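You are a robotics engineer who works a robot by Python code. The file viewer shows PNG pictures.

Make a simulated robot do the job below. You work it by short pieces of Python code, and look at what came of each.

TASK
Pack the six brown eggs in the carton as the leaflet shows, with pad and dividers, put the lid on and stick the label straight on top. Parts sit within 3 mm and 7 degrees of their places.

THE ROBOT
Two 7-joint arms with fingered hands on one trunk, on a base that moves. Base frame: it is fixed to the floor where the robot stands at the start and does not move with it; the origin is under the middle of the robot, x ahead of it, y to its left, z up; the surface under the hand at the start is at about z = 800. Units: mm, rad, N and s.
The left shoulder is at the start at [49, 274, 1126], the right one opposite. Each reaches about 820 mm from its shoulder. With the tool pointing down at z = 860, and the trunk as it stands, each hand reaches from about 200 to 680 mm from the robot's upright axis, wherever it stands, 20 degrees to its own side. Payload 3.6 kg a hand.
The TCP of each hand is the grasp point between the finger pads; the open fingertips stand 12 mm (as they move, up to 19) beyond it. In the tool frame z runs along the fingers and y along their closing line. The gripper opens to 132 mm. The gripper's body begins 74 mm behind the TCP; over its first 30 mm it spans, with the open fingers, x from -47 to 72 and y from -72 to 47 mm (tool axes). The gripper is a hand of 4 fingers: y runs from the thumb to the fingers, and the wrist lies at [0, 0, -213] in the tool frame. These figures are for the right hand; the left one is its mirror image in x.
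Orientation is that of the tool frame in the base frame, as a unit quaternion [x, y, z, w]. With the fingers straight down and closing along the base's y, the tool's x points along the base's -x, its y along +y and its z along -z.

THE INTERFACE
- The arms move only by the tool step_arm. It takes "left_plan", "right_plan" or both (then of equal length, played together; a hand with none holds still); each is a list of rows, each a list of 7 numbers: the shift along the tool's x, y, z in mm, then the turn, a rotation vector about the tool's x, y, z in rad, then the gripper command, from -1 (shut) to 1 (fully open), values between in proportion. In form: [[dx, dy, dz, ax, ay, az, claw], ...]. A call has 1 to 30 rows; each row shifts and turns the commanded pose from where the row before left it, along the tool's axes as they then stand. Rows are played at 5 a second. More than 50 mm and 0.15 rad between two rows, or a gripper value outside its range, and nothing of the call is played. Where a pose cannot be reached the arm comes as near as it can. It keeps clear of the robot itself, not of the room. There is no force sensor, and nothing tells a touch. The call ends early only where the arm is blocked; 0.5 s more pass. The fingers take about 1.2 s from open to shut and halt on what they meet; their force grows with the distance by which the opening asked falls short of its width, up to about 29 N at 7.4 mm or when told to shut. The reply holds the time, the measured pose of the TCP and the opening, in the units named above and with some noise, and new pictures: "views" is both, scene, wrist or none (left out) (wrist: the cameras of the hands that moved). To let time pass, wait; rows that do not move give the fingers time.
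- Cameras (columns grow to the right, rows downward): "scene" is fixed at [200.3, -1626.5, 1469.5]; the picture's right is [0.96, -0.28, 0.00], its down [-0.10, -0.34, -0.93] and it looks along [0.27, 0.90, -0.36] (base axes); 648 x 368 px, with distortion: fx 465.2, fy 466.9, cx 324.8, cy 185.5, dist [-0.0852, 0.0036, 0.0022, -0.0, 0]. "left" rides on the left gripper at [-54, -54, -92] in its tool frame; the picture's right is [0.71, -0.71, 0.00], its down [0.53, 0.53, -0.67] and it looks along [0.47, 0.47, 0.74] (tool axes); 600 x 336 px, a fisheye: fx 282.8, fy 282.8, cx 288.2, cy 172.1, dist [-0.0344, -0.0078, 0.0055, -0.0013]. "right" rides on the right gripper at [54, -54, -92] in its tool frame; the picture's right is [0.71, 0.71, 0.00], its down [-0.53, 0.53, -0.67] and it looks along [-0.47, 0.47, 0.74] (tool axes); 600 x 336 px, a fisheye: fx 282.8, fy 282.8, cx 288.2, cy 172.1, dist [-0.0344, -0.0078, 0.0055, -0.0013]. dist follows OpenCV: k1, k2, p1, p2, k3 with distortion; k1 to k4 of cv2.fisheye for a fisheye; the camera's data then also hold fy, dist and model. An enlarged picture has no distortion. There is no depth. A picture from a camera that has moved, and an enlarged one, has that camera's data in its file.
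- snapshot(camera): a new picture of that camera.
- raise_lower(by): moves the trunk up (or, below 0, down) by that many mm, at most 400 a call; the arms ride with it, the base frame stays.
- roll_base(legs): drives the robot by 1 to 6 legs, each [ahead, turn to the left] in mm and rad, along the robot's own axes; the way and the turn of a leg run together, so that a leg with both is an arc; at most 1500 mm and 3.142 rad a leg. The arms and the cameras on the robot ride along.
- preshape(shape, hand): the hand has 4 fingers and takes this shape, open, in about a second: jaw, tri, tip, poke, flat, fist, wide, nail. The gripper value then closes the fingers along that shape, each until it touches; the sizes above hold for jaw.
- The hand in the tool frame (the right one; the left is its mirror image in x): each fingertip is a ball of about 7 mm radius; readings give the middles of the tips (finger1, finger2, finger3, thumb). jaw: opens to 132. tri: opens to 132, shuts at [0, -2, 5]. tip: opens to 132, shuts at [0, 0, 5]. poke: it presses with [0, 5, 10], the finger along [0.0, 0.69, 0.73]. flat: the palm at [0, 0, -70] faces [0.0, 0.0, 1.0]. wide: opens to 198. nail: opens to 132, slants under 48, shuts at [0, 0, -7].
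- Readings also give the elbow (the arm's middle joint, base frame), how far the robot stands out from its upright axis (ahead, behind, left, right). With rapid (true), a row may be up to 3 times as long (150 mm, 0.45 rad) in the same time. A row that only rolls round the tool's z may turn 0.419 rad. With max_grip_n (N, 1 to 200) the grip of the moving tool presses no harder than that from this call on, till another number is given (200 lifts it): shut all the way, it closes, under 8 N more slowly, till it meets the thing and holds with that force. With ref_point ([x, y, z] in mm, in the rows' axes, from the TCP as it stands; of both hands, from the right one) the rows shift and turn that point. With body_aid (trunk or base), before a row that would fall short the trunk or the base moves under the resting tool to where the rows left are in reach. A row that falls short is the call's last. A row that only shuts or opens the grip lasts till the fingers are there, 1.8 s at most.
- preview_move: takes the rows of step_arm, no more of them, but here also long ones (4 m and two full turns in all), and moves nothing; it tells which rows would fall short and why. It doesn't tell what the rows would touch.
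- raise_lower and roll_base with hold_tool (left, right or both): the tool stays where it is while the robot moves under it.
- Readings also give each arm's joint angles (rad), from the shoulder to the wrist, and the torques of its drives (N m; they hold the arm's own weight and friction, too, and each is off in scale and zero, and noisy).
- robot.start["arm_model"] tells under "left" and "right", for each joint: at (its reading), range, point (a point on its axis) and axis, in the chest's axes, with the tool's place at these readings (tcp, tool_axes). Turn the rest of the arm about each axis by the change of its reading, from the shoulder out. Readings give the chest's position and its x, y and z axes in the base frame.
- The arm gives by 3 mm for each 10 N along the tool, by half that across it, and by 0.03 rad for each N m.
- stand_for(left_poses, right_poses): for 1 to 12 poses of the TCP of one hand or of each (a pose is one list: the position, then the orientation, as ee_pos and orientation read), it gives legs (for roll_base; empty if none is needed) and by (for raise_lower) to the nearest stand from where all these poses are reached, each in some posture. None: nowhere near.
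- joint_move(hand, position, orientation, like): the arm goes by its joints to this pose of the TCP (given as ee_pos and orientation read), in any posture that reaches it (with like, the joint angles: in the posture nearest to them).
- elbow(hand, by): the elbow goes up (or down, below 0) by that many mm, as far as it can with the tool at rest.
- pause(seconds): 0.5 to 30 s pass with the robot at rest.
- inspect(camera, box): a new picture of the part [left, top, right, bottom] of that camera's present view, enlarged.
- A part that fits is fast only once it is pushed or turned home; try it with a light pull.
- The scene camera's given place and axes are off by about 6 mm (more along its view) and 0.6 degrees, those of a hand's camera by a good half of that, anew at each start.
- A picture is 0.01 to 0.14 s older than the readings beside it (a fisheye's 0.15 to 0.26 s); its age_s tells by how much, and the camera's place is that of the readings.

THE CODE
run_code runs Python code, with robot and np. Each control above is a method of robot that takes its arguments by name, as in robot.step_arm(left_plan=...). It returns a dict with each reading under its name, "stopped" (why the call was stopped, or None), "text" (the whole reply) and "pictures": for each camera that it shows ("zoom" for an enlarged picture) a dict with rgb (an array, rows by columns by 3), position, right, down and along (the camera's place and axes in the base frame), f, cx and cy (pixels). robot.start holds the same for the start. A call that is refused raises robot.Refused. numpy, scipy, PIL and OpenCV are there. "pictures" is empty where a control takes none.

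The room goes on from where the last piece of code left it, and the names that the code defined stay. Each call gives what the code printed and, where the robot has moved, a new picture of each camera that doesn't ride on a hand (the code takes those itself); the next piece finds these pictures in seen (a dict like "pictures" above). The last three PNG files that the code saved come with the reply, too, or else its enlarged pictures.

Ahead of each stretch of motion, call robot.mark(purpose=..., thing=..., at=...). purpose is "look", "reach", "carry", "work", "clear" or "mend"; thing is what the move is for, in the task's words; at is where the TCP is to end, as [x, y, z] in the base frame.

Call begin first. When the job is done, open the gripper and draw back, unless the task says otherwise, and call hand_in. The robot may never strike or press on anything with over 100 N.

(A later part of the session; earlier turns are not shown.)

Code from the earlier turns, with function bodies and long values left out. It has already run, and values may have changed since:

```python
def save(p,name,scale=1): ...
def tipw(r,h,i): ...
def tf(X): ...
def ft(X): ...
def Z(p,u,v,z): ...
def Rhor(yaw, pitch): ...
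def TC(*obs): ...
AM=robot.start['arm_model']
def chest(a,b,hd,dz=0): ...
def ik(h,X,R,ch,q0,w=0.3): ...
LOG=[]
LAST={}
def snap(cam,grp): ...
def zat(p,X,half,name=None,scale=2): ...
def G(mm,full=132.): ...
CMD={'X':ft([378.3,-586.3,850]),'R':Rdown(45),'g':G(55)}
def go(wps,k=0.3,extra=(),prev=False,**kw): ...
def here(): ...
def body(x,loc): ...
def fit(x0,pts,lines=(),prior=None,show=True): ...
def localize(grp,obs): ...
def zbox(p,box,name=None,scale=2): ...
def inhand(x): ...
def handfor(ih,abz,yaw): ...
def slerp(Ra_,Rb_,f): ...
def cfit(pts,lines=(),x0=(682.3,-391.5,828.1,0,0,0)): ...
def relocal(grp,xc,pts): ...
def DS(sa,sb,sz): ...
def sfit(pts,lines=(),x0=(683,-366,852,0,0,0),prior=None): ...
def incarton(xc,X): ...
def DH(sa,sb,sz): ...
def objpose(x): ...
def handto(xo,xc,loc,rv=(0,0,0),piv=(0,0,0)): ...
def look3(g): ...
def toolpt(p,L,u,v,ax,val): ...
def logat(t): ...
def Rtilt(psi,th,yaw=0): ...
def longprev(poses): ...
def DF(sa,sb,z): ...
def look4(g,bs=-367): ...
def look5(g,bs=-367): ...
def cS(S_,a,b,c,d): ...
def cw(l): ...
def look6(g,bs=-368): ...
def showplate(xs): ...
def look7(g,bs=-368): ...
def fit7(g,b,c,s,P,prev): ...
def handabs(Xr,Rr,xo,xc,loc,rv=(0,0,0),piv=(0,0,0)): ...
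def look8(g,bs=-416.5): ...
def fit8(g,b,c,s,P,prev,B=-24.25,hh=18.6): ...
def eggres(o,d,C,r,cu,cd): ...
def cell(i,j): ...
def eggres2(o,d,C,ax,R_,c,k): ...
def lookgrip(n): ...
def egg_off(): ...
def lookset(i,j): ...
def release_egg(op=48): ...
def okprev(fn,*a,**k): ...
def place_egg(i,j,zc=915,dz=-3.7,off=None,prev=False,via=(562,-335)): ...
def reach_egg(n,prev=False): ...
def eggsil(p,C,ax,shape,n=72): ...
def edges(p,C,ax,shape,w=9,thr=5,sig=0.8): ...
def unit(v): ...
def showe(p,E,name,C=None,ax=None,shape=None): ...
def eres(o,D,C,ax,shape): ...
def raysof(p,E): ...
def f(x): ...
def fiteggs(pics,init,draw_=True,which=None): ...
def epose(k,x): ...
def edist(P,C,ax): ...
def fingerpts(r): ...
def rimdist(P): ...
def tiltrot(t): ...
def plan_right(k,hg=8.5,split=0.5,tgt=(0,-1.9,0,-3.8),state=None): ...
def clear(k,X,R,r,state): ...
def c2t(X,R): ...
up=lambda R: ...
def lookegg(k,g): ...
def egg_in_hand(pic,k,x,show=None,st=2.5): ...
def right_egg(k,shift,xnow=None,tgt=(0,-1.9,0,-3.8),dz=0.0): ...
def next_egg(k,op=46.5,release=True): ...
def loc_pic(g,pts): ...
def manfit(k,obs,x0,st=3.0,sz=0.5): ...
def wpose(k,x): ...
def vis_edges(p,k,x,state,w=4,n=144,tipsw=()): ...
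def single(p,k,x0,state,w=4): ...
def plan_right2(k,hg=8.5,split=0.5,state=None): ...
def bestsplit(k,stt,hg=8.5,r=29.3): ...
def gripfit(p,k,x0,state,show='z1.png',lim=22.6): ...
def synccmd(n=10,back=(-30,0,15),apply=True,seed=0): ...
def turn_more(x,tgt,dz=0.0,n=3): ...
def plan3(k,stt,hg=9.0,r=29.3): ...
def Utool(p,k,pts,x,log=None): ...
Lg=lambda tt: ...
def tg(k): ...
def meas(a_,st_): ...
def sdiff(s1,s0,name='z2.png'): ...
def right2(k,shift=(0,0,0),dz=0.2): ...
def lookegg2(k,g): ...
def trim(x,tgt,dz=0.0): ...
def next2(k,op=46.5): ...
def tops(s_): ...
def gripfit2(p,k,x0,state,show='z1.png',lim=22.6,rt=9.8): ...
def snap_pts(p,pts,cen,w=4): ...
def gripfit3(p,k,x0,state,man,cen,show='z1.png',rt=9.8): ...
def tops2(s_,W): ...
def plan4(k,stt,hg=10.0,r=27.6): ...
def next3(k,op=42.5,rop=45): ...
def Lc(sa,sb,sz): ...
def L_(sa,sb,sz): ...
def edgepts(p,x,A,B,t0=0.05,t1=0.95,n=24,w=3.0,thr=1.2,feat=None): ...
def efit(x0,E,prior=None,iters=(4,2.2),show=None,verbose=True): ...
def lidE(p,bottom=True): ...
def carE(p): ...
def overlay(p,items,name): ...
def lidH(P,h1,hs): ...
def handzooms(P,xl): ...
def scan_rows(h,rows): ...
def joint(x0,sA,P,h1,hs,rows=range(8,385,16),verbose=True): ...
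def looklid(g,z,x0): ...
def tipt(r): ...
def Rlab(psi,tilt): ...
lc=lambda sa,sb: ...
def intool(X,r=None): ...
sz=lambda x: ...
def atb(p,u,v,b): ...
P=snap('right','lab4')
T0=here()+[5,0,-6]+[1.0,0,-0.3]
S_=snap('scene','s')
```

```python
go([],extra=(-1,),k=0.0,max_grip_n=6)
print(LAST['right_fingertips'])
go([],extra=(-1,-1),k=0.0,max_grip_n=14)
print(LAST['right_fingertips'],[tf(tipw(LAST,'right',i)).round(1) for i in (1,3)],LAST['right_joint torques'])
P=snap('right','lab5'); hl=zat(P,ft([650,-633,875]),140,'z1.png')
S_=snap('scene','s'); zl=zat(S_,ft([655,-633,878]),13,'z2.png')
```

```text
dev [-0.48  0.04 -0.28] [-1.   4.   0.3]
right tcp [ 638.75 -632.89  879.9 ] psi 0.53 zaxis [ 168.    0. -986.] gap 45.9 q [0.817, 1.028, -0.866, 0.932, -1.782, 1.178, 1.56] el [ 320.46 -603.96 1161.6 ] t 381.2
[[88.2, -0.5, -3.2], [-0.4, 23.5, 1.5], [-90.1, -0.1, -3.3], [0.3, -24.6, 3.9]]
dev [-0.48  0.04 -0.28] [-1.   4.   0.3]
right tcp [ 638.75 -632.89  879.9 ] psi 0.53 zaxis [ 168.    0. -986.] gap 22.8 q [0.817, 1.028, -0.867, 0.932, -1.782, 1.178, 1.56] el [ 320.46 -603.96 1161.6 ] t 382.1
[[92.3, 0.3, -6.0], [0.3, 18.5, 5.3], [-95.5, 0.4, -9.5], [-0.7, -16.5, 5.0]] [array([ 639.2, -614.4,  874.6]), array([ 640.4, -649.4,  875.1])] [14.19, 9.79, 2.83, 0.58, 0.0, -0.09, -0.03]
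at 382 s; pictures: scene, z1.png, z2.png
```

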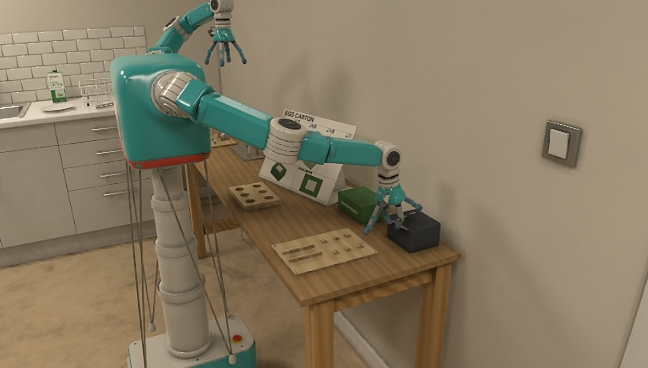

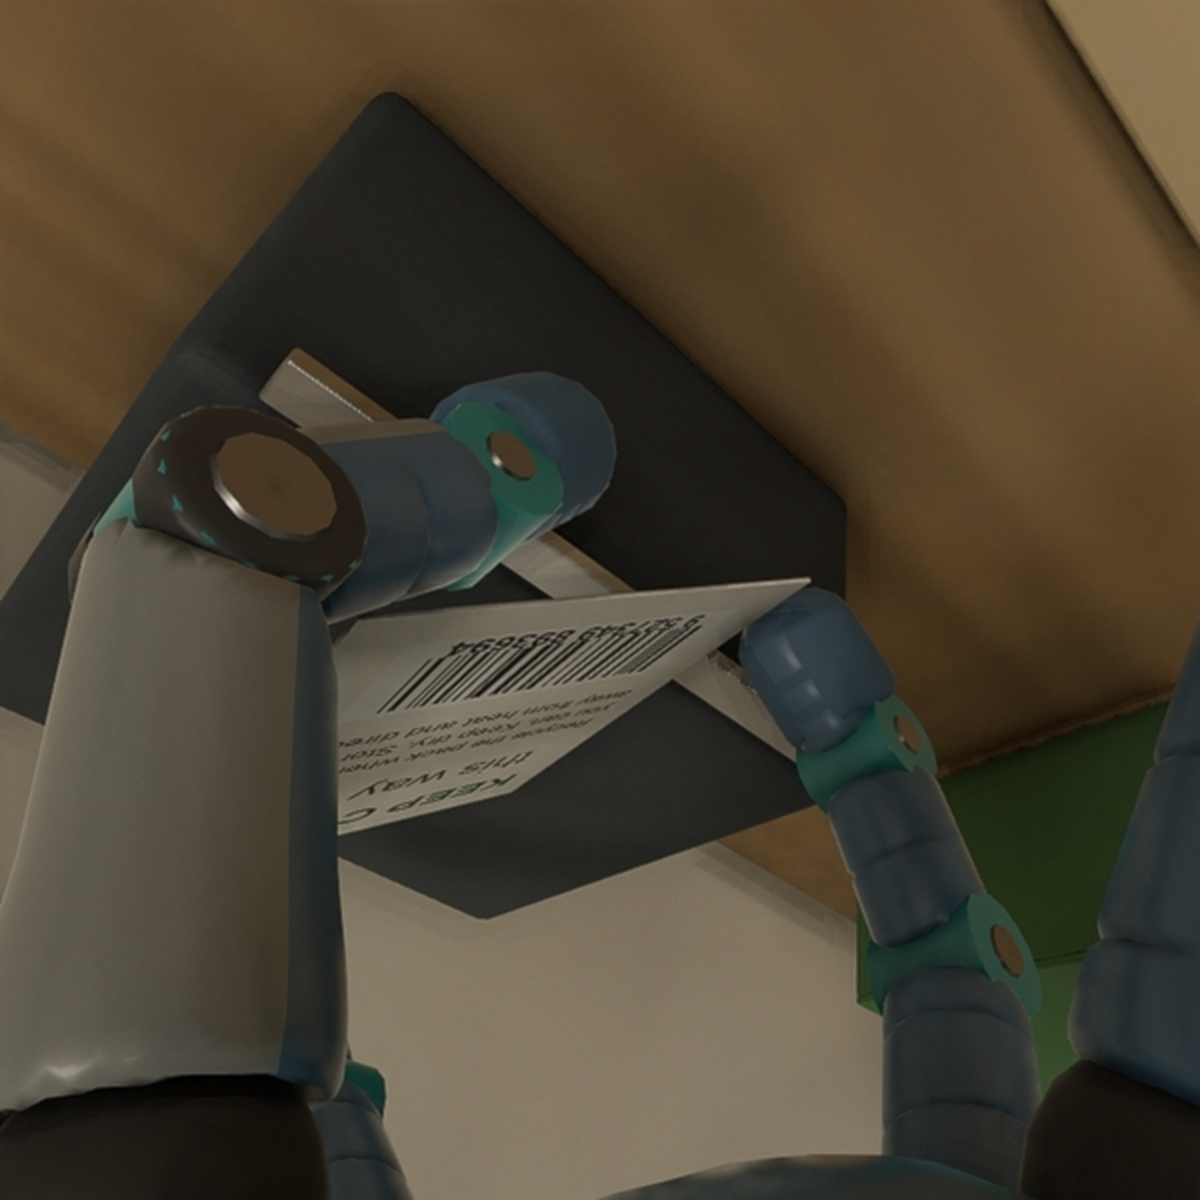

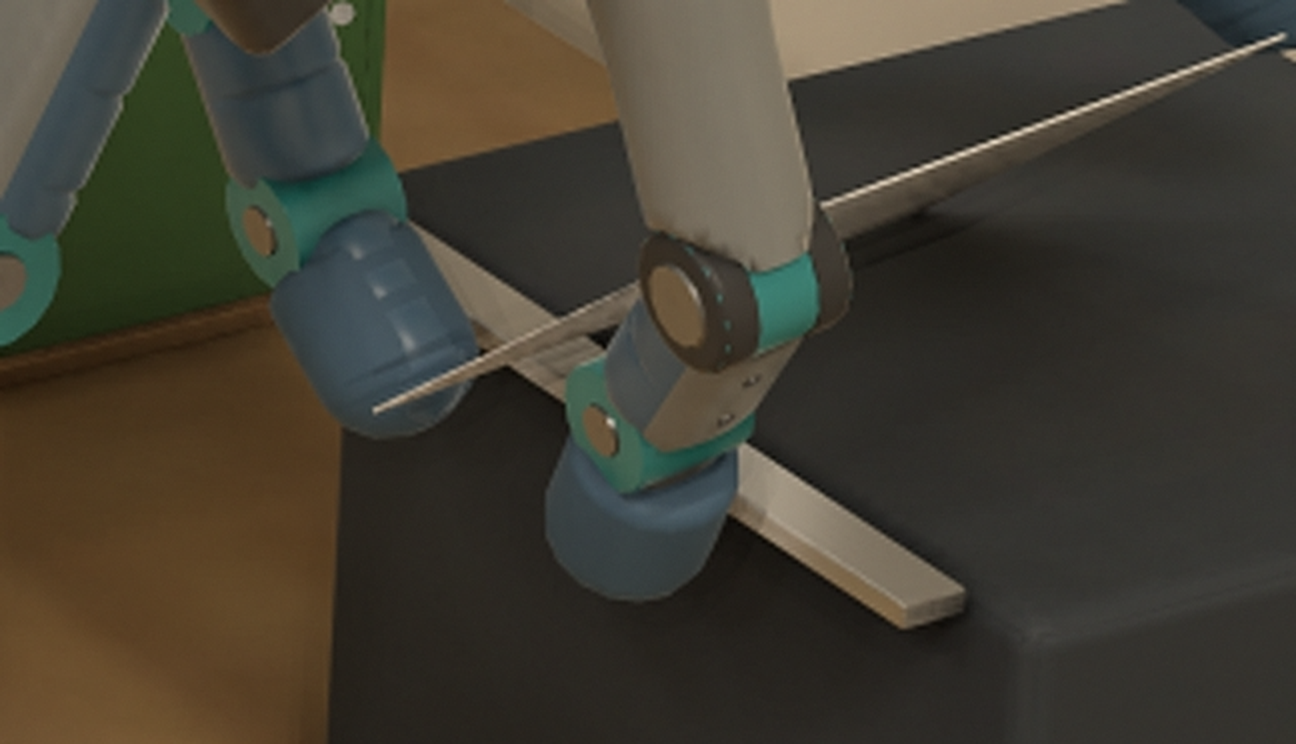

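```python
P=snap('right','lab6'); save(P,'z1.png',2); hl=zat(P,ft([655,-633,885]),140,'z2.png')
S_=snap('scene','s'); zl=zat(S_,ft([665,-635,885]),18,'z3.png')
r=robot.snapshot(camera='right'); print(r['text'][:900])
```

```text
taken
at 382 s; pictures: z1.png, z2.png, z3.png
```

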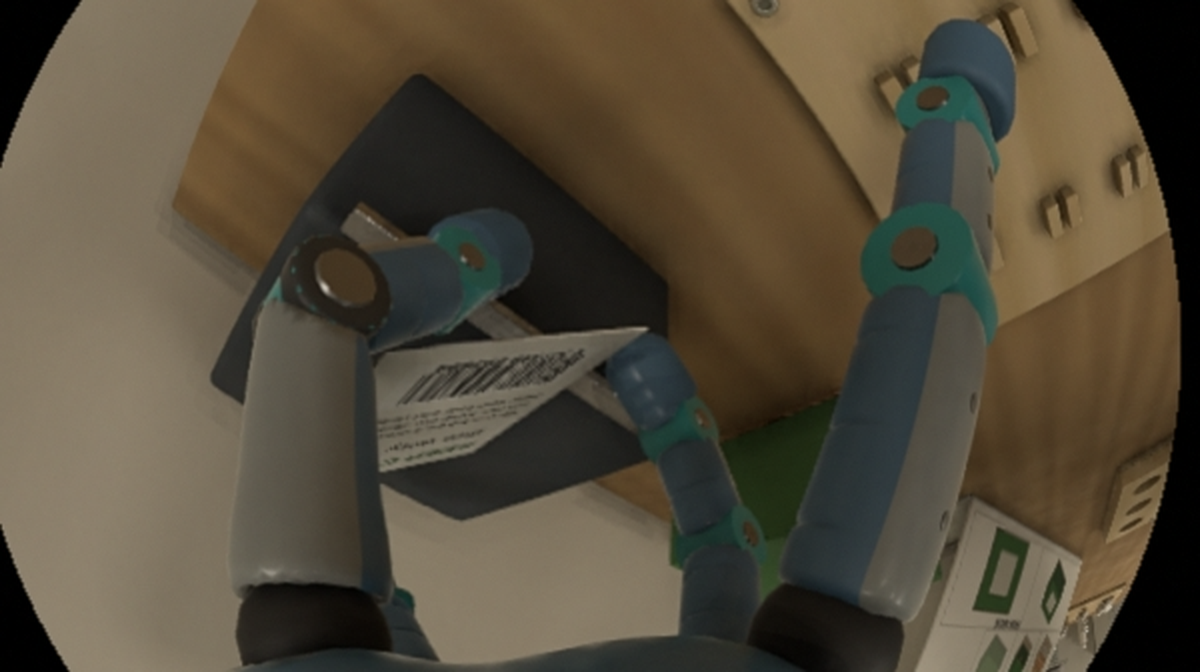

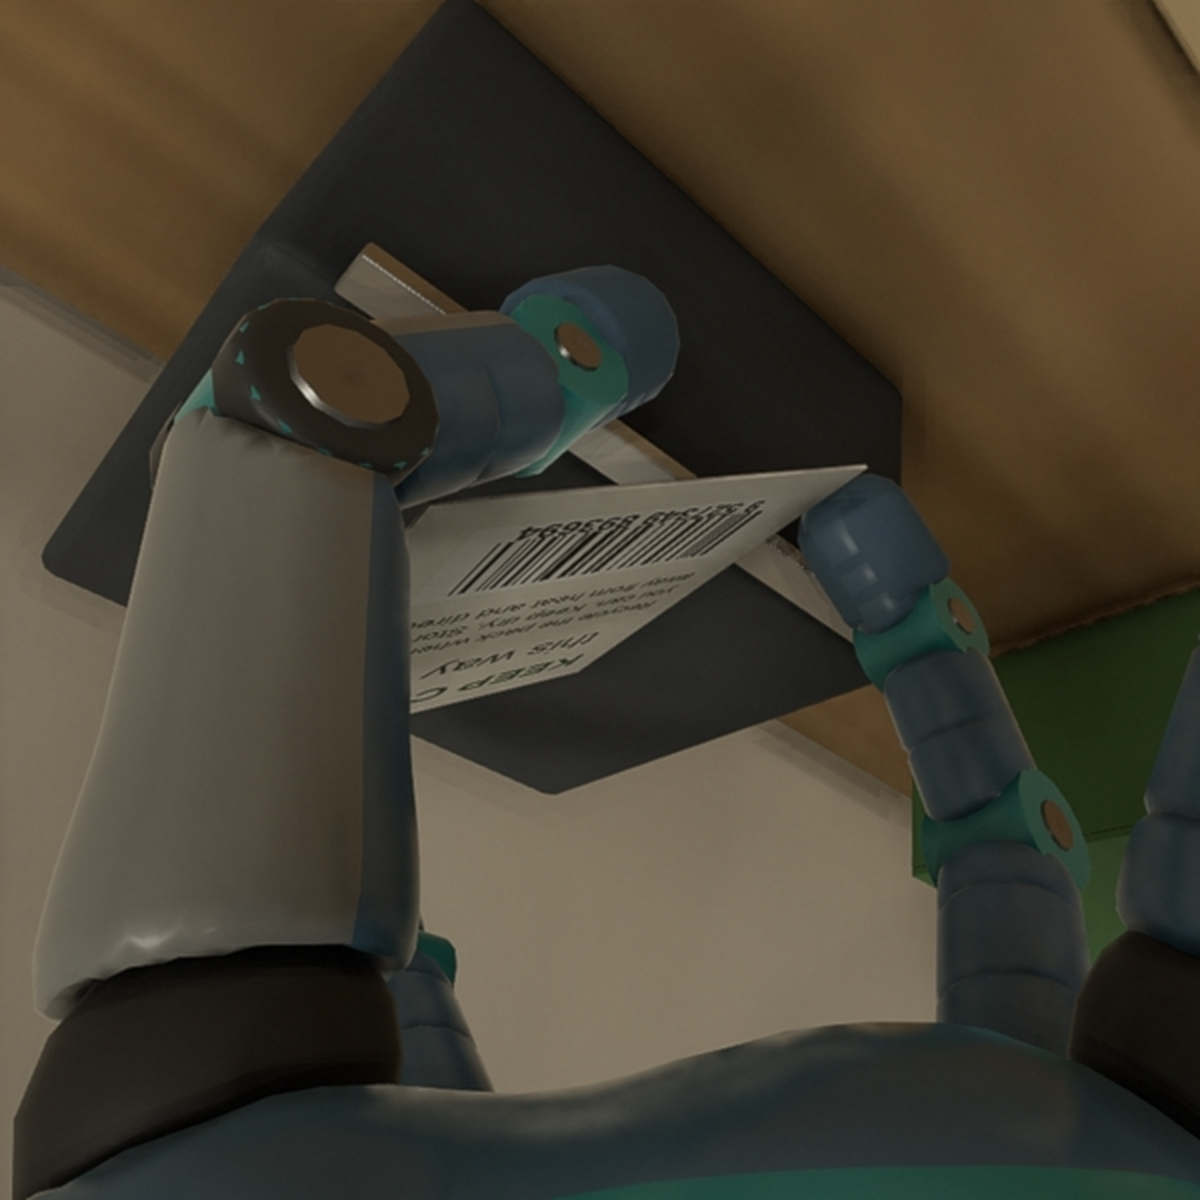

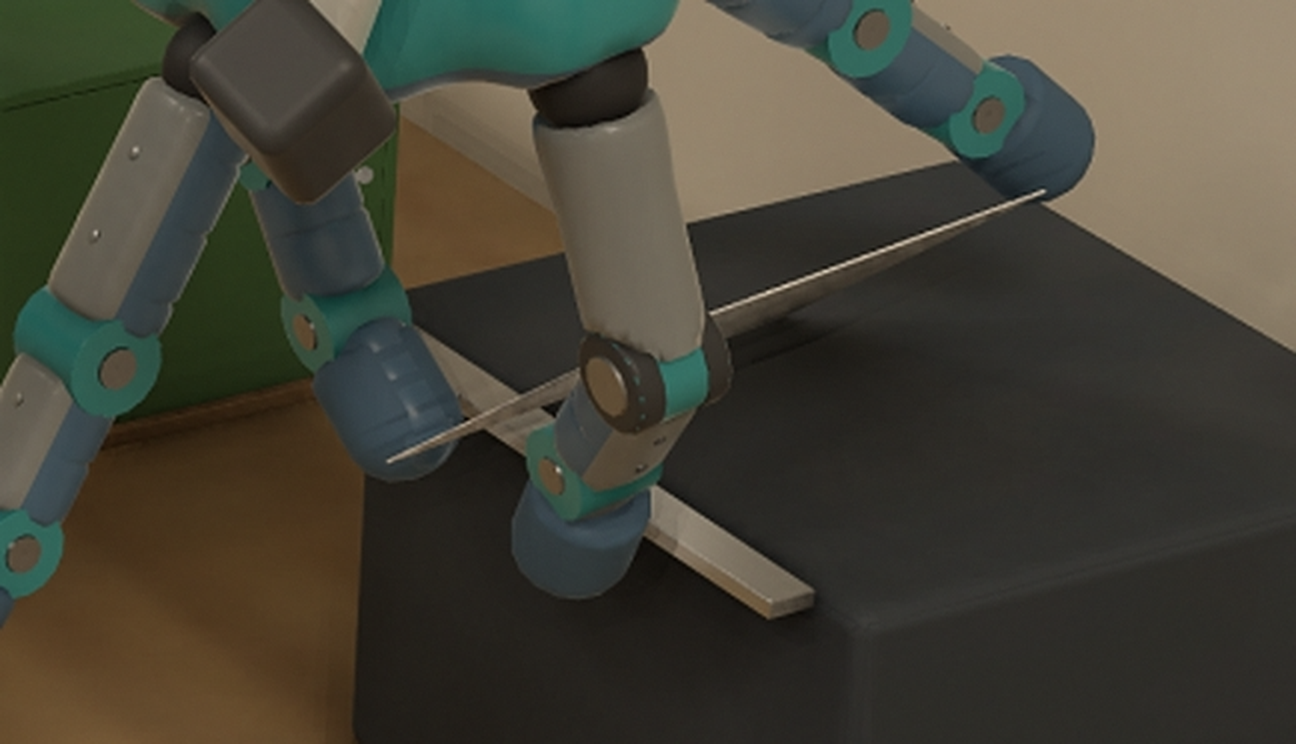

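```python
C=lambda sa,sb:(sa*40,sb*30,0)
pts=[(hl,867,467,C(-1,1)),(hl,579,672,C(1,1)),(zl,388,461,C(-1,1)),(zl,1046,191,C(1,-1))]
lines=[(hl,430,506,C(-1,1),C(-1,-1)),(hl,412,713,C(1,1),C(1,-1)),(zl,711,316,C(-1,-1),C(1,-1))]
xr=fit([666,-645,892,-550,0,0],pts,lines)
for sa in(-1,1):
    for sb in(-1,1): print(sa,sb,tf(body(xr,C(sa,sb))).round(1),intool(body(xr,C(sa,sb))).round(1))
print([tf(tipw(LAST,'right',i)).round(1) for i in range(4)])
print('thumb mid axle',tf(TC((hl,352,374),(zl,606,390))),'thumb distal axle',tf(TC((hl,578,347),(zl,552,476))),'finger distal',tf(TC((hl,961,615),(zl,306,332))))
```

```text
fit [ 672.68 -639.76  892.55 -642.13  -62.66  145.06] 
 res [-6.2 -1.2 -1.6  0.5 -3.4 -0.4 -1.   4.   1.3  1.8 -1.3] 
 sd [ 0.81  0.98  0.84  7.93  6.75 20.34]
-1 -1 [ 636.6 -669.7  910. ] [ -2.6 -36.8 -30.1]
-1 1 [ 629.7 -622.2  874. ] [ 9.8 10.8  4.3]
1 -1 [ 715.7 -657.3  911.1] [-80.8 -25.2 -17.8]
1 1 [ 708.7 -609.9  875.1] [-68.4  22.4  16.5]
[array([ 546.8, -633.4,  870.3]), array([ 639.2, -614.4,  874.6]), array([ 731.3, -631.6,  905.3]), array([ 640.4, -649.4,  875.1])]
Traceback (most recent call last):
  File "code269", line 8, in <module>
    print('thumb mid axle',tf(TC((hl,352,374),(zl,606,390))),'thumb distal axle',tf(TC((hl,578,347),(zl,552,476))),'finger distal',tf(TC((hl,961,615),(zl,306,332))))
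                           ~~^^^^^^^^^^^^^^^^^^^^^^^^^^^^^^^
  File "code8", line 3, in tf
    def tf(X): return np.array(X)@RT     # base->table axes
                      ~~~~~~~~^^^
ValueError: setting an array element with a sequence. The requested array has an inhomogeneous shape after 1 dimensions. The detected shape was (2,) + inhomogeneous part.
at 382 s; pictures: none, as the robot has not moved
```

```python
robot.mark(purpose='mend',thing='label (lay back on dispenser)',at=list(map(float,CMD['X'])))
go([],extra=[G(x) for x in (30,40,50,60,70,80,90,100,110,118,118)],k=0.0,max_grip_n=4)
print(LAST['right_fingertips'])
P=snap('right','lab7'); hl=zat(P,ft([655,-640,878]),140,'z1.png')
S_=snap('scene','s'); zl=zat(S_,ft([665,-640,880]),18,'z2.png')
```

```text
dev [-0.48  0.04 -0.28] [-1.   4.   0.3]
right tcp [ 638.75 -632.89  879.9 ] psi 0.53 zaxis [ 168.    0. -986.] gap 117.8 q [0.817, 1.028, -0.867, 0.932, -1.782, 1.178, 1.56] el [ 320.46 -603.96 1161.6 ] t 387.5
[[89.7, -0.1, -4.4], [-0.1, 66.0, 5.0], [-95.5, 0.4, -9.5], [0.3, -65.9, 5.6]]
at 388 s; pictures: scene, z1.png, z2.png
```

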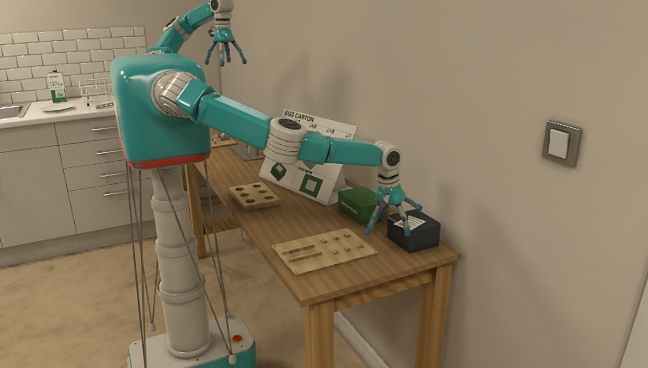

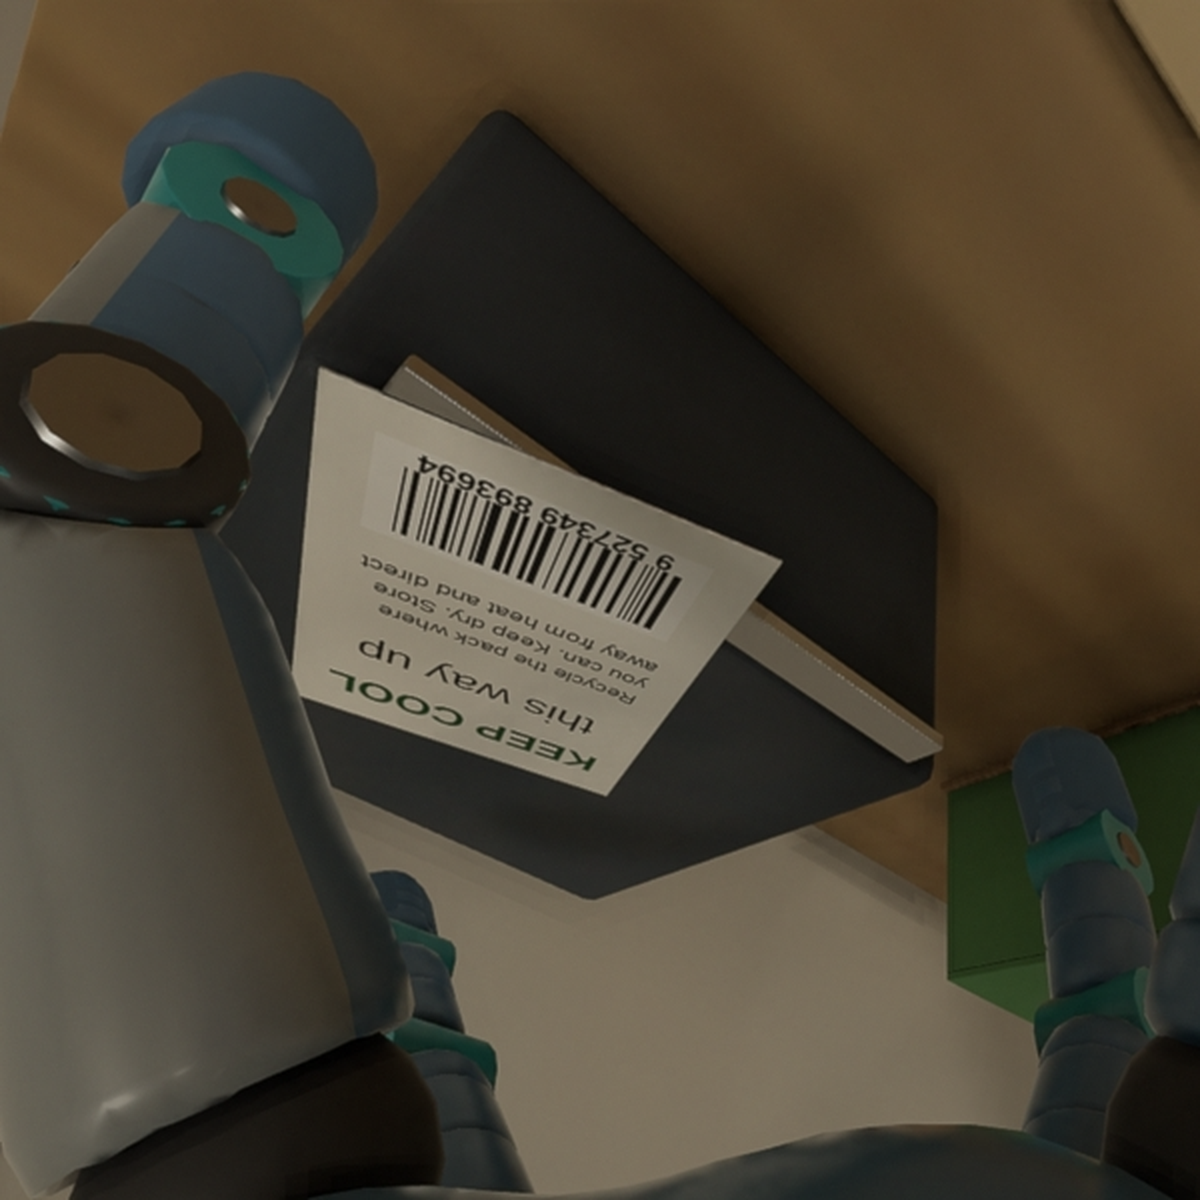

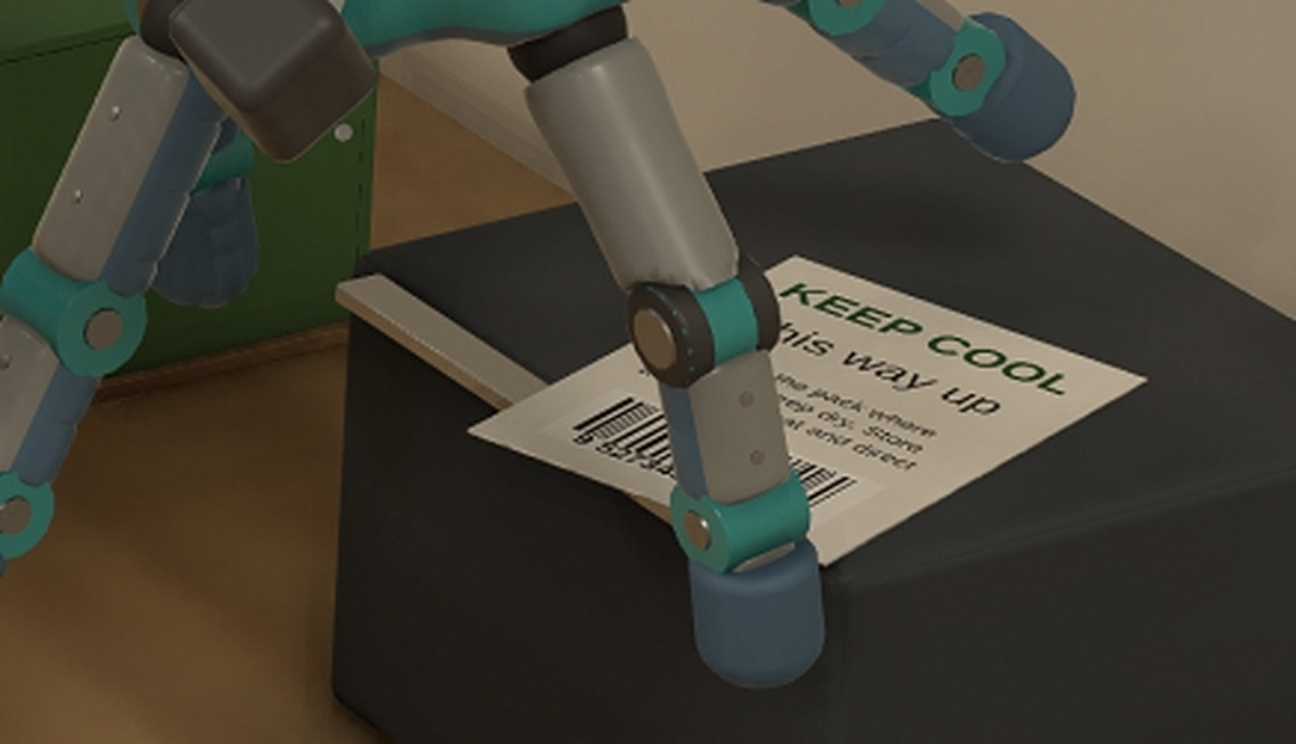

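```python
ph=[(hl,319,368,C(-1,-1)),(hl,783,560,C(-1,1)),(hl,607,796,C(1,1))]
lh=[(hl,294,655,C(-1,-1),C(1,-1)),(hl,303,697,C(1,1),C(1,-1))]
xb=fit([685,-650,876,0,0,350],ph,lh,prior=lambda x:[x[3]/10,x[4]/10])
ps=[(zl,467,432,C(-1,1)),(zl,796,256,C(1,1)),(zl,1148,379,C(1,-1)),(zl,828,566,C(-1,-1))]
xbs=fit(xb,ps,prior=lambda x:[x[3]/10,x[4]/10,(x[2]-874.9)/.2])
for x in (xb,xbs):
    print([tf(body(x,C(sa,sb))).round(1) for sa,sb in[(-1,1),(-1,-1),(1,-1),(1,1)]])
print('bar',[tf(Z(hl,u,v,875.6)).round(1) for u,v in [(405,368),(941,747),(908,762),(753,612)]])
print(TC((hl,118,412),(zl,654,339)),TC((hl,260,206),(zl,700,531)))
```

```text
fit [ 685.98 -649.22  875.93   -1.95   -4.3   337.38] 
 res [ 0.  -0.3 -0.2  0.4  0.3 -0.3  0.   0.2 -0.2 -0.4] 
 sd [0.47 0.2  0.38 6.2  5.18 4.62]
fit [ 687.75 -649.07  874.91    1.72   -5.47  337.13] 
 res [ 1.1  0.1 -0.4  0.   0.1  0.2 -0.5 -0.2  0.2 -0.5  0. ] 
 sd [0.36 0.43 0.2  4.83 4.06 4.3 ]
[array([ 638.3, -634.2,  875.7]), array([ 658.2, -690.8,  875.9]), array([ 733.7, -664.3,  876.2]), array([ 713.8, -607.7,  876. ])]
[array([ 640.1, -634. ,  874.7]), array([ 659.9, -690.6,  874.7]), array([ 735.4, -664.1,  875.1]), array([ 715.6, -607.5,  875.2])]
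bar [array([ 650.3, -683.8,  875.6]), array([ 649.4, -585.4,  875.6]), array([ 657. , -584.7,  875.6]), array([ 649.4, -629.1,  875.6])]
(array([ 734.43, -578.98,  919.43]), [0.1, 0.1]) (array([ 741.61, -581.37,  890.93]), [0.4, 0.4])
at 388 s; pictures: none, as the robot has not moved
```

```python
def sim2(L,path,T,mf,ml,th0,rb=8.0,dt=4e-5):
    """2D card: far edge at x=0 on the lid, near edge toward -x. path(t)->ball centre (mm). returns shift of the middle"""
    mf=np.array(mf,float); ml=np.array(ml,float); n=len(mf); g=9810.; I=L*L/12
    th=np.full(n,th0); x=-L/2*np.cos(th); z=L/2*np.sin(th); vx=np.zeros(n); vz=np.zeros(n); w=np.zeros(n)
    k=2e5; c=350.; cv=4000.
    ts=np.arange(0,T,dt); B=path(ts); VB=np.gradient(B,dt,axis=0)
    for i in range(len(ts)):
        ux,uz=-np.cos(th),np.sin(th); px,pz=np.sin(th),np.cos(th)   # along (to near edge), normal; d(u)/dth = p
        Fx=np.zeros(n); Fz=np.full(n,-g); M=np.zeros(n)
        for s in(-L/2,L/2):
            ez=z+s*uz; evx=vx+s*w*px; evz=vz+s*w*pz
            N=np.where(ez<0,np.maximum(0,-k*ez-c*evz),0); f=np.clip(-cv*evx,-ml*N,ml*N)
            Fx+=f; Fz+=N; M+=s*(f*px+N*pz)
        bx,bz=B[i]; s=np.clip((bx-x)*ux+(bz-z)*uz,-L/2,L/2); dx=x+s*ux-bx; dz=z+s*uz-bz; d=np.hypot(dx,dz); nx,nz=dx/d,dz/d
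        rvx=vx+s*w*px-VB[i,0]; rvz=vz+s*w*pz-VB[i,1]
        N=np.where(d<rb,np.maximum(0,k*(rb-d)-c*(rvx*nx+rvz*nz)),0); f=np.clip(-cv*(rvx*nz-rvz*nx),-mf*N,mf*N)
        fx=N*nx+f*nz; fz=N*nz-f*nx; Fx+=fx; Fz+=fz; M+=s*(fx*px+fz*pz)
        vx+=Fx*dt; vz+=Fz*dt; w+=M/I*dt; x+=vx*dt; z+=vz*dt; th+=w*dt
    return x+L/2,np.degrees(th)
MF,ML=[a.ravel() for a in np.meshgrid([0.8,1.2,1.6,2.0],[0.3,0.5,0.7,1.0],indexing='ij')]
def mkpath(L,th0,keys,rb=8.0):
    # keys: (t, radial distance of ball centre from far edge, angle of ball centre deg)
    K=np.array(keys,float)
    def p(ts):
        r=np.interp(ts,K[:,0],K[:,1]); a=np.radians(np.interp(ts,K[:,0],K[:,2])); return np.c_[-r*np.cos(a),r*np.sin(a)]
    return p
import time as _t
for L,deg in [(60,30),(60,45),(60,55)]:
    t0=_t.time(); s0=L-6; r0=np.hypot(s0,8); a0=deg-np.degrees(np.arctan2(8,s0))
    sh,th=sim2(L,mkpath(L,deg,[(0,r0,a0),(.03,r0,a0),(.45,L+11,a0),(.7,L+20,a0)]),.7,MF,ML,np.radians(deg),dt=8e-5)
    print(L,deg,'straight\n',sh.reshape(4,4).round(1),th.max().round(1),round(_t.time()-t0,1))
    sh,th=sim2(L,mkpath(L,deg,[(0,r0,a0),(.03,r0,a0),(.3,L+5,a0),(.8,L+7,11),(1.0,L+14,11),(1.1,L+14,11)]),1.1,MF,ML,np.radians(deg),dt=8e-5)
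    print(L,deg,'spiral\n',sh.reshape(4,4).round(1),th.max().round(1))
```

```text
60 30 straight
 [[  2.7   0.3  -0.2  -0.1]
 [-21.3 -16.2  -8.1  -0.2]
 [-21.6 -21.4 -21.3 -21. ]
 [-21.6 -21.5 -21.4 -21.3]] 41.6 1.2
60 30 spiral
 [[  4.7   1.3   0.3   0.3]
 [-15.5 -15.2 -12.    0.1]
 [-15.8 -15.8 -15.7 -15.5]
 [-15.9 -15.9 -15.9 -15.8]] 22.7
60 45 straight
 [[  5.6   0.3  -0.6  -0.4]
 [  4.2   0.1  -0.7  -0.5]
 [ -8.   -1.9  -0.7  -0.6]
 [ -9.4  -7.1  -9.1 -10.6]] 55.3 1.3
60 45 spiral
 [[  7.2   1.8   0.6   0.6]
 [  4.6   0.5   0.5   0.5]
 [-12.   -0.5   0.4   0.4]
 [-13.6 -13.9 -15.  -13.4]] 22.4
60 55 straight
 [[ 6.2 -0.5 -1.  -0.8]
 [ 5.2 -0.6 -1.1 -0.9]
 [ 4.6 -0.7 -1.2 -1. ]
 [ 3.  -0.7 -1.2 -1. ]] 0.0 1.2
60 55 spiral
 [[7.9 2.2 1.1 1. ]
 [6.  1.4 0.9 0.9]
 [4.4 1.1 0.9 0.9]
 [1.1 1.  0.9 0.8]] 0.0
at 388 s; pictures: none, as the robot has not moved
```

```python
q0=np.array(LAST['right_joint angles']); print(np.array(AM['right']['range']).round(2).T, LAST['robot x, y, heading'],LAST['chest position'],LAST['chest axes'])
poses=[('drag0',[686,-649,888],Rlab(-45,-10)),('drag0b',[686,-649,888],Rlab(-26,-10)),('drag1',[678,-635,888],Rlab(26,-10)),('drag1b',[678,-635,888],Rlab(45,-10)),
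 ('pick0,10',[636,-635,876],Rhor(0,10)),('pick0,20',[636,-635,876],Rhor(0,20)),('pick-20,12',[636,-635,876],Rhor(-20,12)),('pre',[590,-635,885],Rhor(0,15)),('place',[678,-392,912],Rhor(1,52)),('press',[683,-392,876],Rlab(0,0))]
for dz in (150,80,20):
    print('dz',dz); ch=chest(96,-94,0,dz)
    for nm,X,R in poses:
        best=None
        for qs in (q0,q0+[0,0,0,.5,0,0,-1.5],q0+[0,0,.5,.8,1.0,-.5,-1.5]):
            q,e,el=ik('right',ft(X),R,ch,qs)
            if best is None or e<best[1]-.5: best=(q,e,el)
        q,e,el=best; print('  ',nm,round(e,1),q.round(2),el.round(0))
print(tf(Rhor(0,10).as_matrix().T).round(2), tf(Rlab(90,0).as_matrix().T).round(2),tf(Rlab(-90,0).as_matrix().T).round(2))
```

```text
[[-1.15 -0.4  -2.57  0.03 -2.86 -2.01 -3.  ]
 [ 2.97  2.57  2.57  2.51  2.86  2.01  3.  ]] [110.9, -75.8, 0.175] [109.3, -77.7, 1247.4] [[0.985, 0.1725, -0.0075], [-0.1725, 0.985, 0.0], [0.0074, 0.0013, 1.0]]
dz 150
   drag0 0.0 [ 1.15  0.9  -1.39  0.54 -1.49  1.09  2.24] [ 395. -550. 1189.]
   drag0b 0.0 [ 1.13  0.93 -1.35  0.58 -1.46  1.06  1.88] [ 388. -559. 1189.]
   drag1 0.0 [ 1.09  0.94 -1.27  0.55 -1.34  1.12  0.86] [ 383. -565. 1185.]
   drag1b 1.4 [ 1.17  0.79 -1.49  0.19 -1.03  1.2   0.31] [ 408. -522. 1175.]
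   pick0,10 0.0 [ 0.32  1.14 -0.94  1.29 -1.54 -0.56 -0.25] [ 213. -645. 1109.]
   pick0,20 0.0 [ 0.05  0.7   0.03  1.37 -1.89  0.25 -0.59] [ 159. -577. 1010.]
   pick-20,12 0.0 [ 0.27 -0.03  0.79  1.45 -2.3   0.41 -1.04] [ 217. -382.  947.]
   pre 0.0 [-0.01  1.13 -0.51  1.51 -1.49 -0.32 -0.5 ] [ 144. -652. 1100.]
   place 0.0 [ 1.01  1.03 -1.3   1.7  -2.5   0.9   1.22] [ 358. -590. 1180.]
   press 0.0 [ 1.28  0.7  -1.5   0.92 -1.51  1.19  2.04] [ 431. -487. 1195.]
dz 80
   drag0 0.0 [ 1.26  1.05 -1.43  0.77 -1.49  1.18  2.34] [ 382. -578. 1166.]
   drag0b 0.0 [ 1.23  1.08 -1.39  0.79 -1.46  1.16  1.98] [ 375. -585. 1165.]
   drag1 0.0 [ 1.19  1.1  -1.32  0.77 -1.33  1.19  0.98] [ 368. -592. 1160.]
   drag1b 0.0 [ 1.2   1.04 -1.32  0.62 -1.27  1.26  0.55] [ 381. -578. 1155.]
   pick0,10 0.0 [-0.    0.72  0.1   1.51 -1.76  0.18 -0.67] [ 143. -584.  944.]
   pick0,20 0.0 [ 0.04  0.61  0.27  1.59 -2.17  0.54 -0.39] [ 157. -562.  927.]
   pick-20,12 0.0 [ 0.36 -0.11  0.9   1.69 -2.58  0.64 -0.86] [ 240. -357.  885.]
   pre 0.0 [-0.1   0.54  0.36  1.72 -2.04  0.5  -0.55] [ 109. -547.  916.]
   place 0.0 [ 1.17  1.13 -1.33  1.81 -2.35  0.97  1.2 ] [ 360. -600. 1160.]
   press 0.0 [ 1.41  0.81 -1.55  1.07 -1.43  1.26  2.1 ] [ 430. -505. 1174.]
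dz 20
   drag0 0.0 [ 1.37  1.13 -1.48  0.84 -1.45  1.27  2.36] [ 376. -586. 1142.]
   drag0b 0.0 [ 1.34  1.16 -1.43  0.86 -1.43  1.24  2.  ] [ 369. -593. 1140.]
   drag1 0.0 [ 1.3   1.18 -1.37  0.84 -1.3   1.27  1.02] [ 362. -600. 1135.]
   drag1b 0.0 [ 1.31  1.13 -1.38  0.71 -1.24  1.33  0.6 ] [ 374. -589. 1131.]
   pick0,10 0.0 [ 0.04  0.56  0.37  1.68 -2.08  0.51 -0.51] [ 155. -551.  859.]
   pick0,20 0.0 [ 0.05  0.69  0.3   1.72 -2.26  0.67 -0.19] [ 159. -582.  884.]
   pick-20,12 0.0 [ 0.36 -0.05  0.82  1.84 -2.75  0.77 -0.6 ] [ 243. -374.  826.]
   pre 0.0 [-0.07  0.55  0.45  1.86 -2.16  0.68 -0.37] [ 119. -552.  859.]
   place 0.0 [ 1.31  1.2  -1.35  1.87 -2.2   1.01  1.17] [ 357. -604. 1141.]
   press 0.0 [ 1.53  0.87 -1.59  1.14 -1.35  1.32  2.11] [ 427. -511. 1154.]
[[ 0.   -1.    0.  ]
 [-0.17  0.   -0.98]
 [ 0.98  0.   -0.17]] [[-0. -1.  0.]
 [-1. -0.  0.]
 [ 0.  0. -1.]] [[ 0.  1.  0.]
 [ 1.  0.  0.]
 [ 0.  0. -1.]]
at 388 s; pictures: none, as the robot has not moved
```

```python
RD=Rlab(10,-10); TD=np.array([688.0,-648.0,887.4])
robot.mark(purpose='mend',thing='label (slide it out to overhang)',at=list(map(float,ft(TD))))
h=here()
W=[(h+[2,0,19],CMD['R'],G(100),3),(TD+[-3,0,12],RD,G(28),5),(TD+[0,0,5],RD,G(28),2)]
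if okprev(go,W):
    go(W,extra=(G(28),G(28)),k=0.3)
    print(LAST['right_fingertips'],[tf(tipw(LAST,'right',i)).round(1) for i in range(4)])
    P=snap('right','lab8'); hl=zat(P,ft([686,-649,878]),140,'z1.png')
    S_=snap('scene','s'); zl=zat(S_,ft([690,-645,885]),20,'z2.png')
```

```text
rows 10 max step 12.9 max turn 0.049
right hand would fall short: row 9 (row 9: the arm is stretched; short by 5.0 mm and 0.0 rad; the last pose is in reach with the trunk moved by -50.0 mm; with body_aid the robot looks for a place from which the rows are in reach)
right fingertips at the last pose, as now bent (base frame): [[705.0, -550.0, 880.0], [767.0, -457.0, 887.0], [876.0, -488.0, 918.0], [812.0, -581.0, 887.0]]
at 388 s; pictures: scene
```

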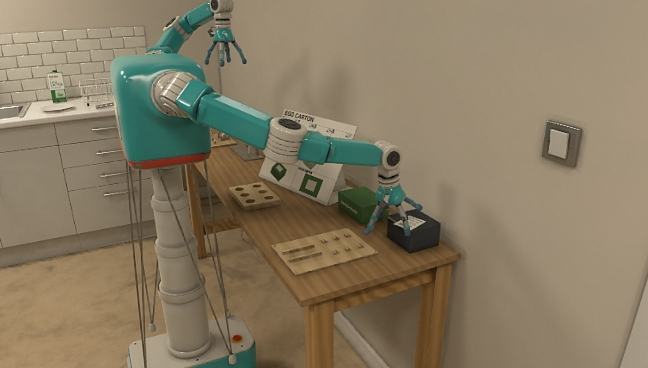

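```python
RD=Rlab(5,-22); TD=np.array([687.0,-648.0,887.0])
h=here()
W=[(h+[2,0,19],Rlab(1,-12),G(100),3),(TD+[-3,0,12],RD,G(28),5),(TD+[0,0,5],RD,G(28),2)]
longprev([(TD,RD),(TD+[-22,0,0],RD)])
if okprev(go,W):
    go(W,extra=(G(28),G(28)),k=0.3)
    print(LAST['right_fingertips'],[tf(tipw(LAST,'right',i)).round(1) for i in range(4)])
    P=snap('right','lab8'); hl=zat(P,ft([686,-649,878]),140,'z1.png')
    S_=snap('scene','s'); zl=zat(S_,ft([690,-645,885]),20,'z2.png')
```

```text
every row is in reach
right fingertips at the last pose, as now bent (base frame): [[684.0, -545.0, 857.0], [751.0, -459.0, 882.0], [849.0, -501.0, 931.0], [785.0, -587.0, 882.0]]
dev [-0.47 -0.17  1.5 ] [ 5.1  4.3 -2.6]
right tcp [ 686.53 -648.17  893.5 ] psi 4.85 zaxis [ 369.   36. -929.] gap 30.1 q [0.834, 0.979, -0.796, 0.78, -1.733, 0.998, 1.33] el [ 330.13 -592.86 1158.6 ] t 390.4
[[92.0, -0.1, -5.7], [0.2, 14.2, 2.9], [-91.8, 0.5, -5.8], [-0.1, -21.0, 3.8]] [array([ 599.3, -655.5,  864.7]), array([ 686.2, -633.9,  890.8]), array([ 769.3, -640.9,  932.9]), array([ 689.8, -669. ,  889.9])]
at 390 s; pictures: scene, z1.png, z2.png
```

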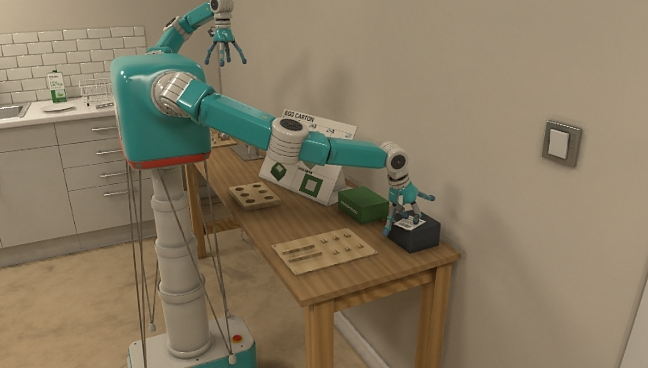

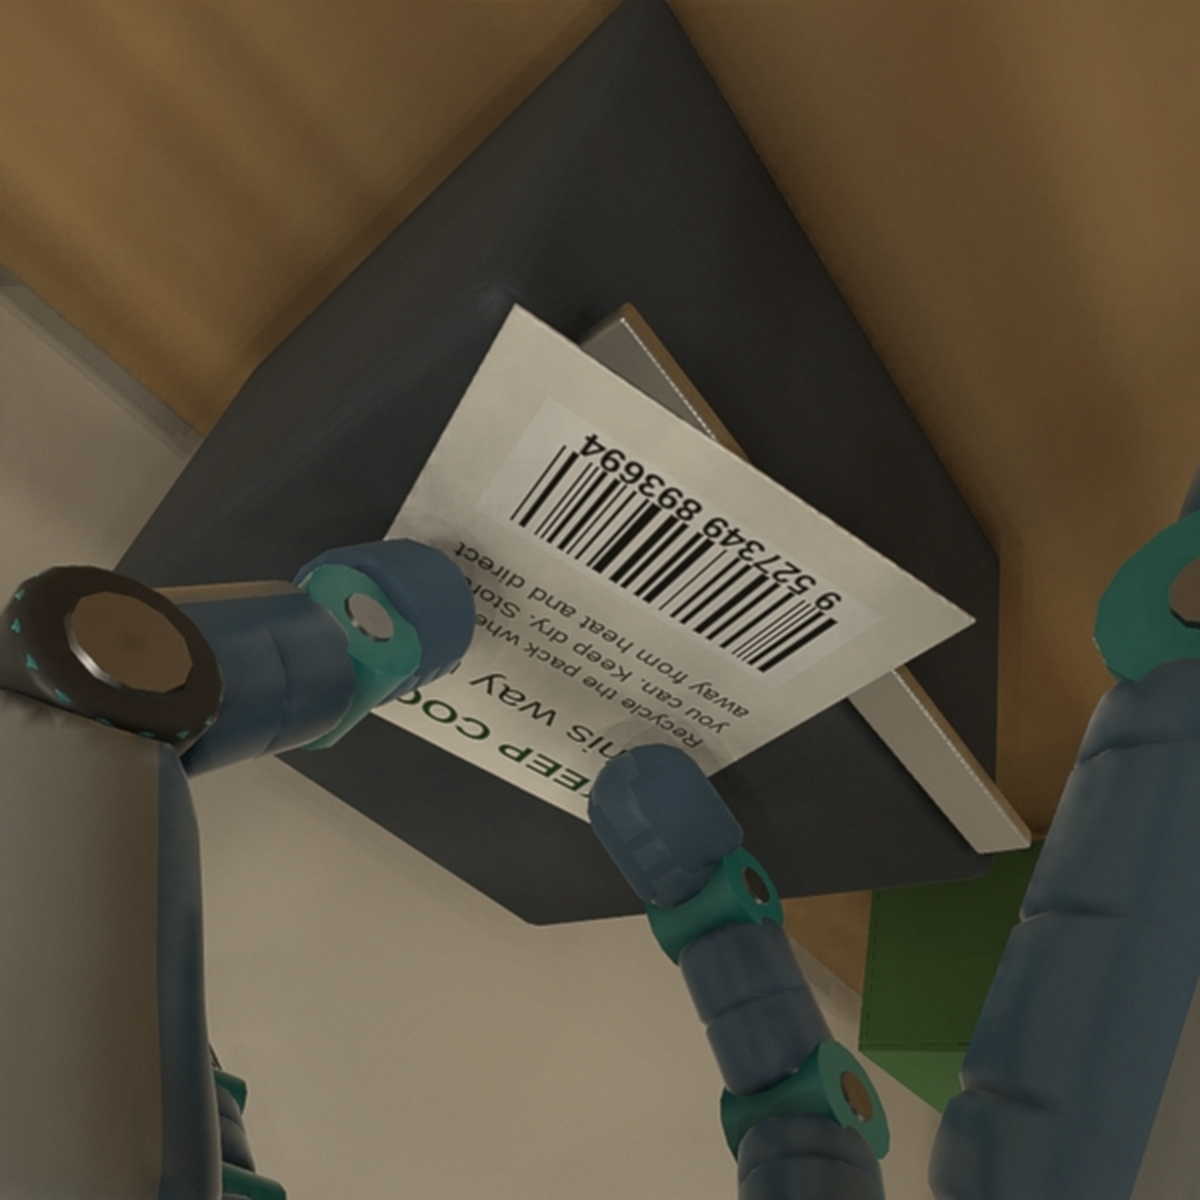

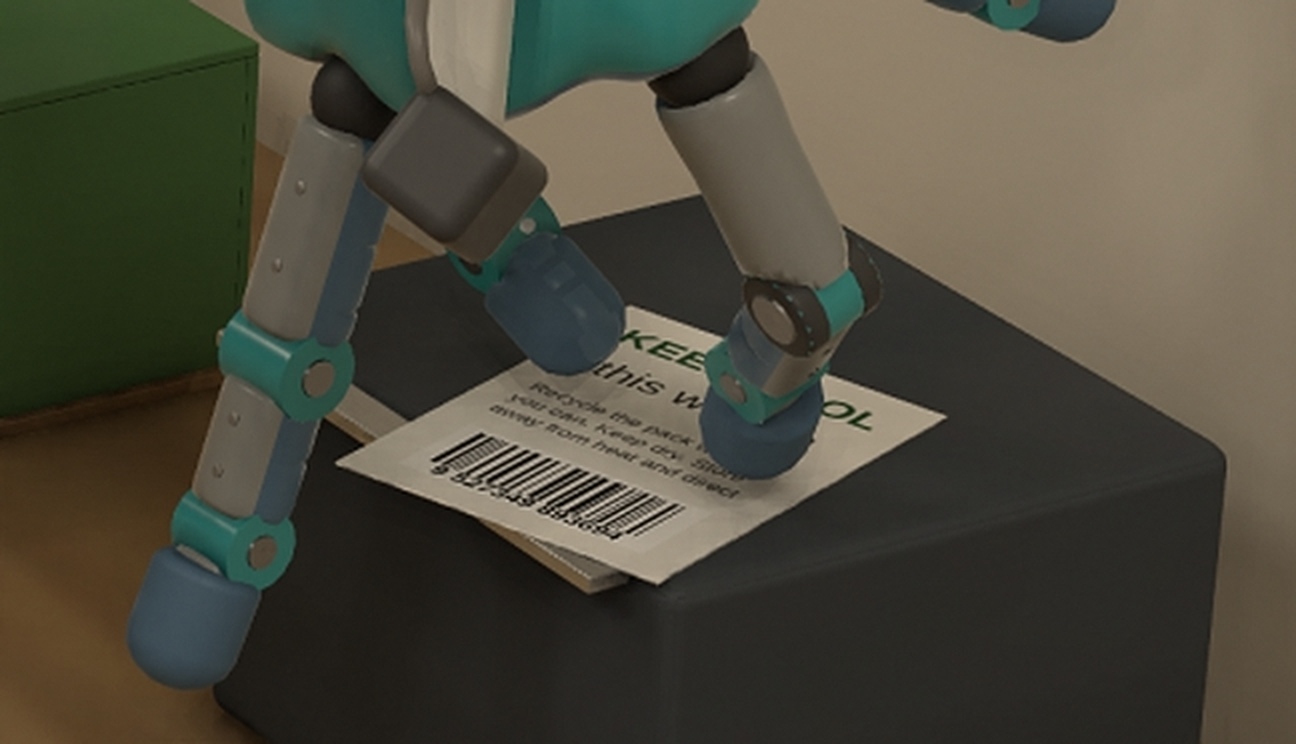

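```python
TD=np.array([686.8,-648.0,886.3]); g=G(28)
robot.mark(purpose='mend',thing='label (slide it out to overhang)',at=list(map(float,ft(TD+[-20,8,0]))))
go([(TD,RD,g,3)],extra=(g,),k=0.0)
print(LAST['right_fingertips'],[tf(tipw(LAST,'right',i)).round(1) for i in (1,3)],LAST['right_joint torques'],LOG[-2]['right_joint torques'])
S_=snap('scene','s'); zl=zat(S_,ft([685,-645,880]),13,'z1.png')
```

```text
dev [0.36 0.53 1.3 ] [ 0.4 -5.7 -1.4]
right tcp [ 687.16 -647.47  887.6 ] psi 4.92 zaxis [ 378.   32. -925.] gap 28.0 q [0.827, 0.974, -0.798, 0.78, -1.74, 0.979, 1.332] el [ 327.95 -589.63 1155.  ] t 391.3
[[95.3, -0.3, -8.7], [0.3, 20.8, 4.3], [-91.8, 0.5, -5.8], [-0.1, -21.1, 4.9]] [array([ 686.7, -626.6,  883.5]), array([ 690.9, -668.3,  883.1])] [11.51, 8.61, 1.7, 1.38, 0.09, 0.11, 0.0] [14.3, 10.35, 2.45, 1.01, 0.03, -0.18, -0.05]
at 391 s; pictures: scene, z1.png
```

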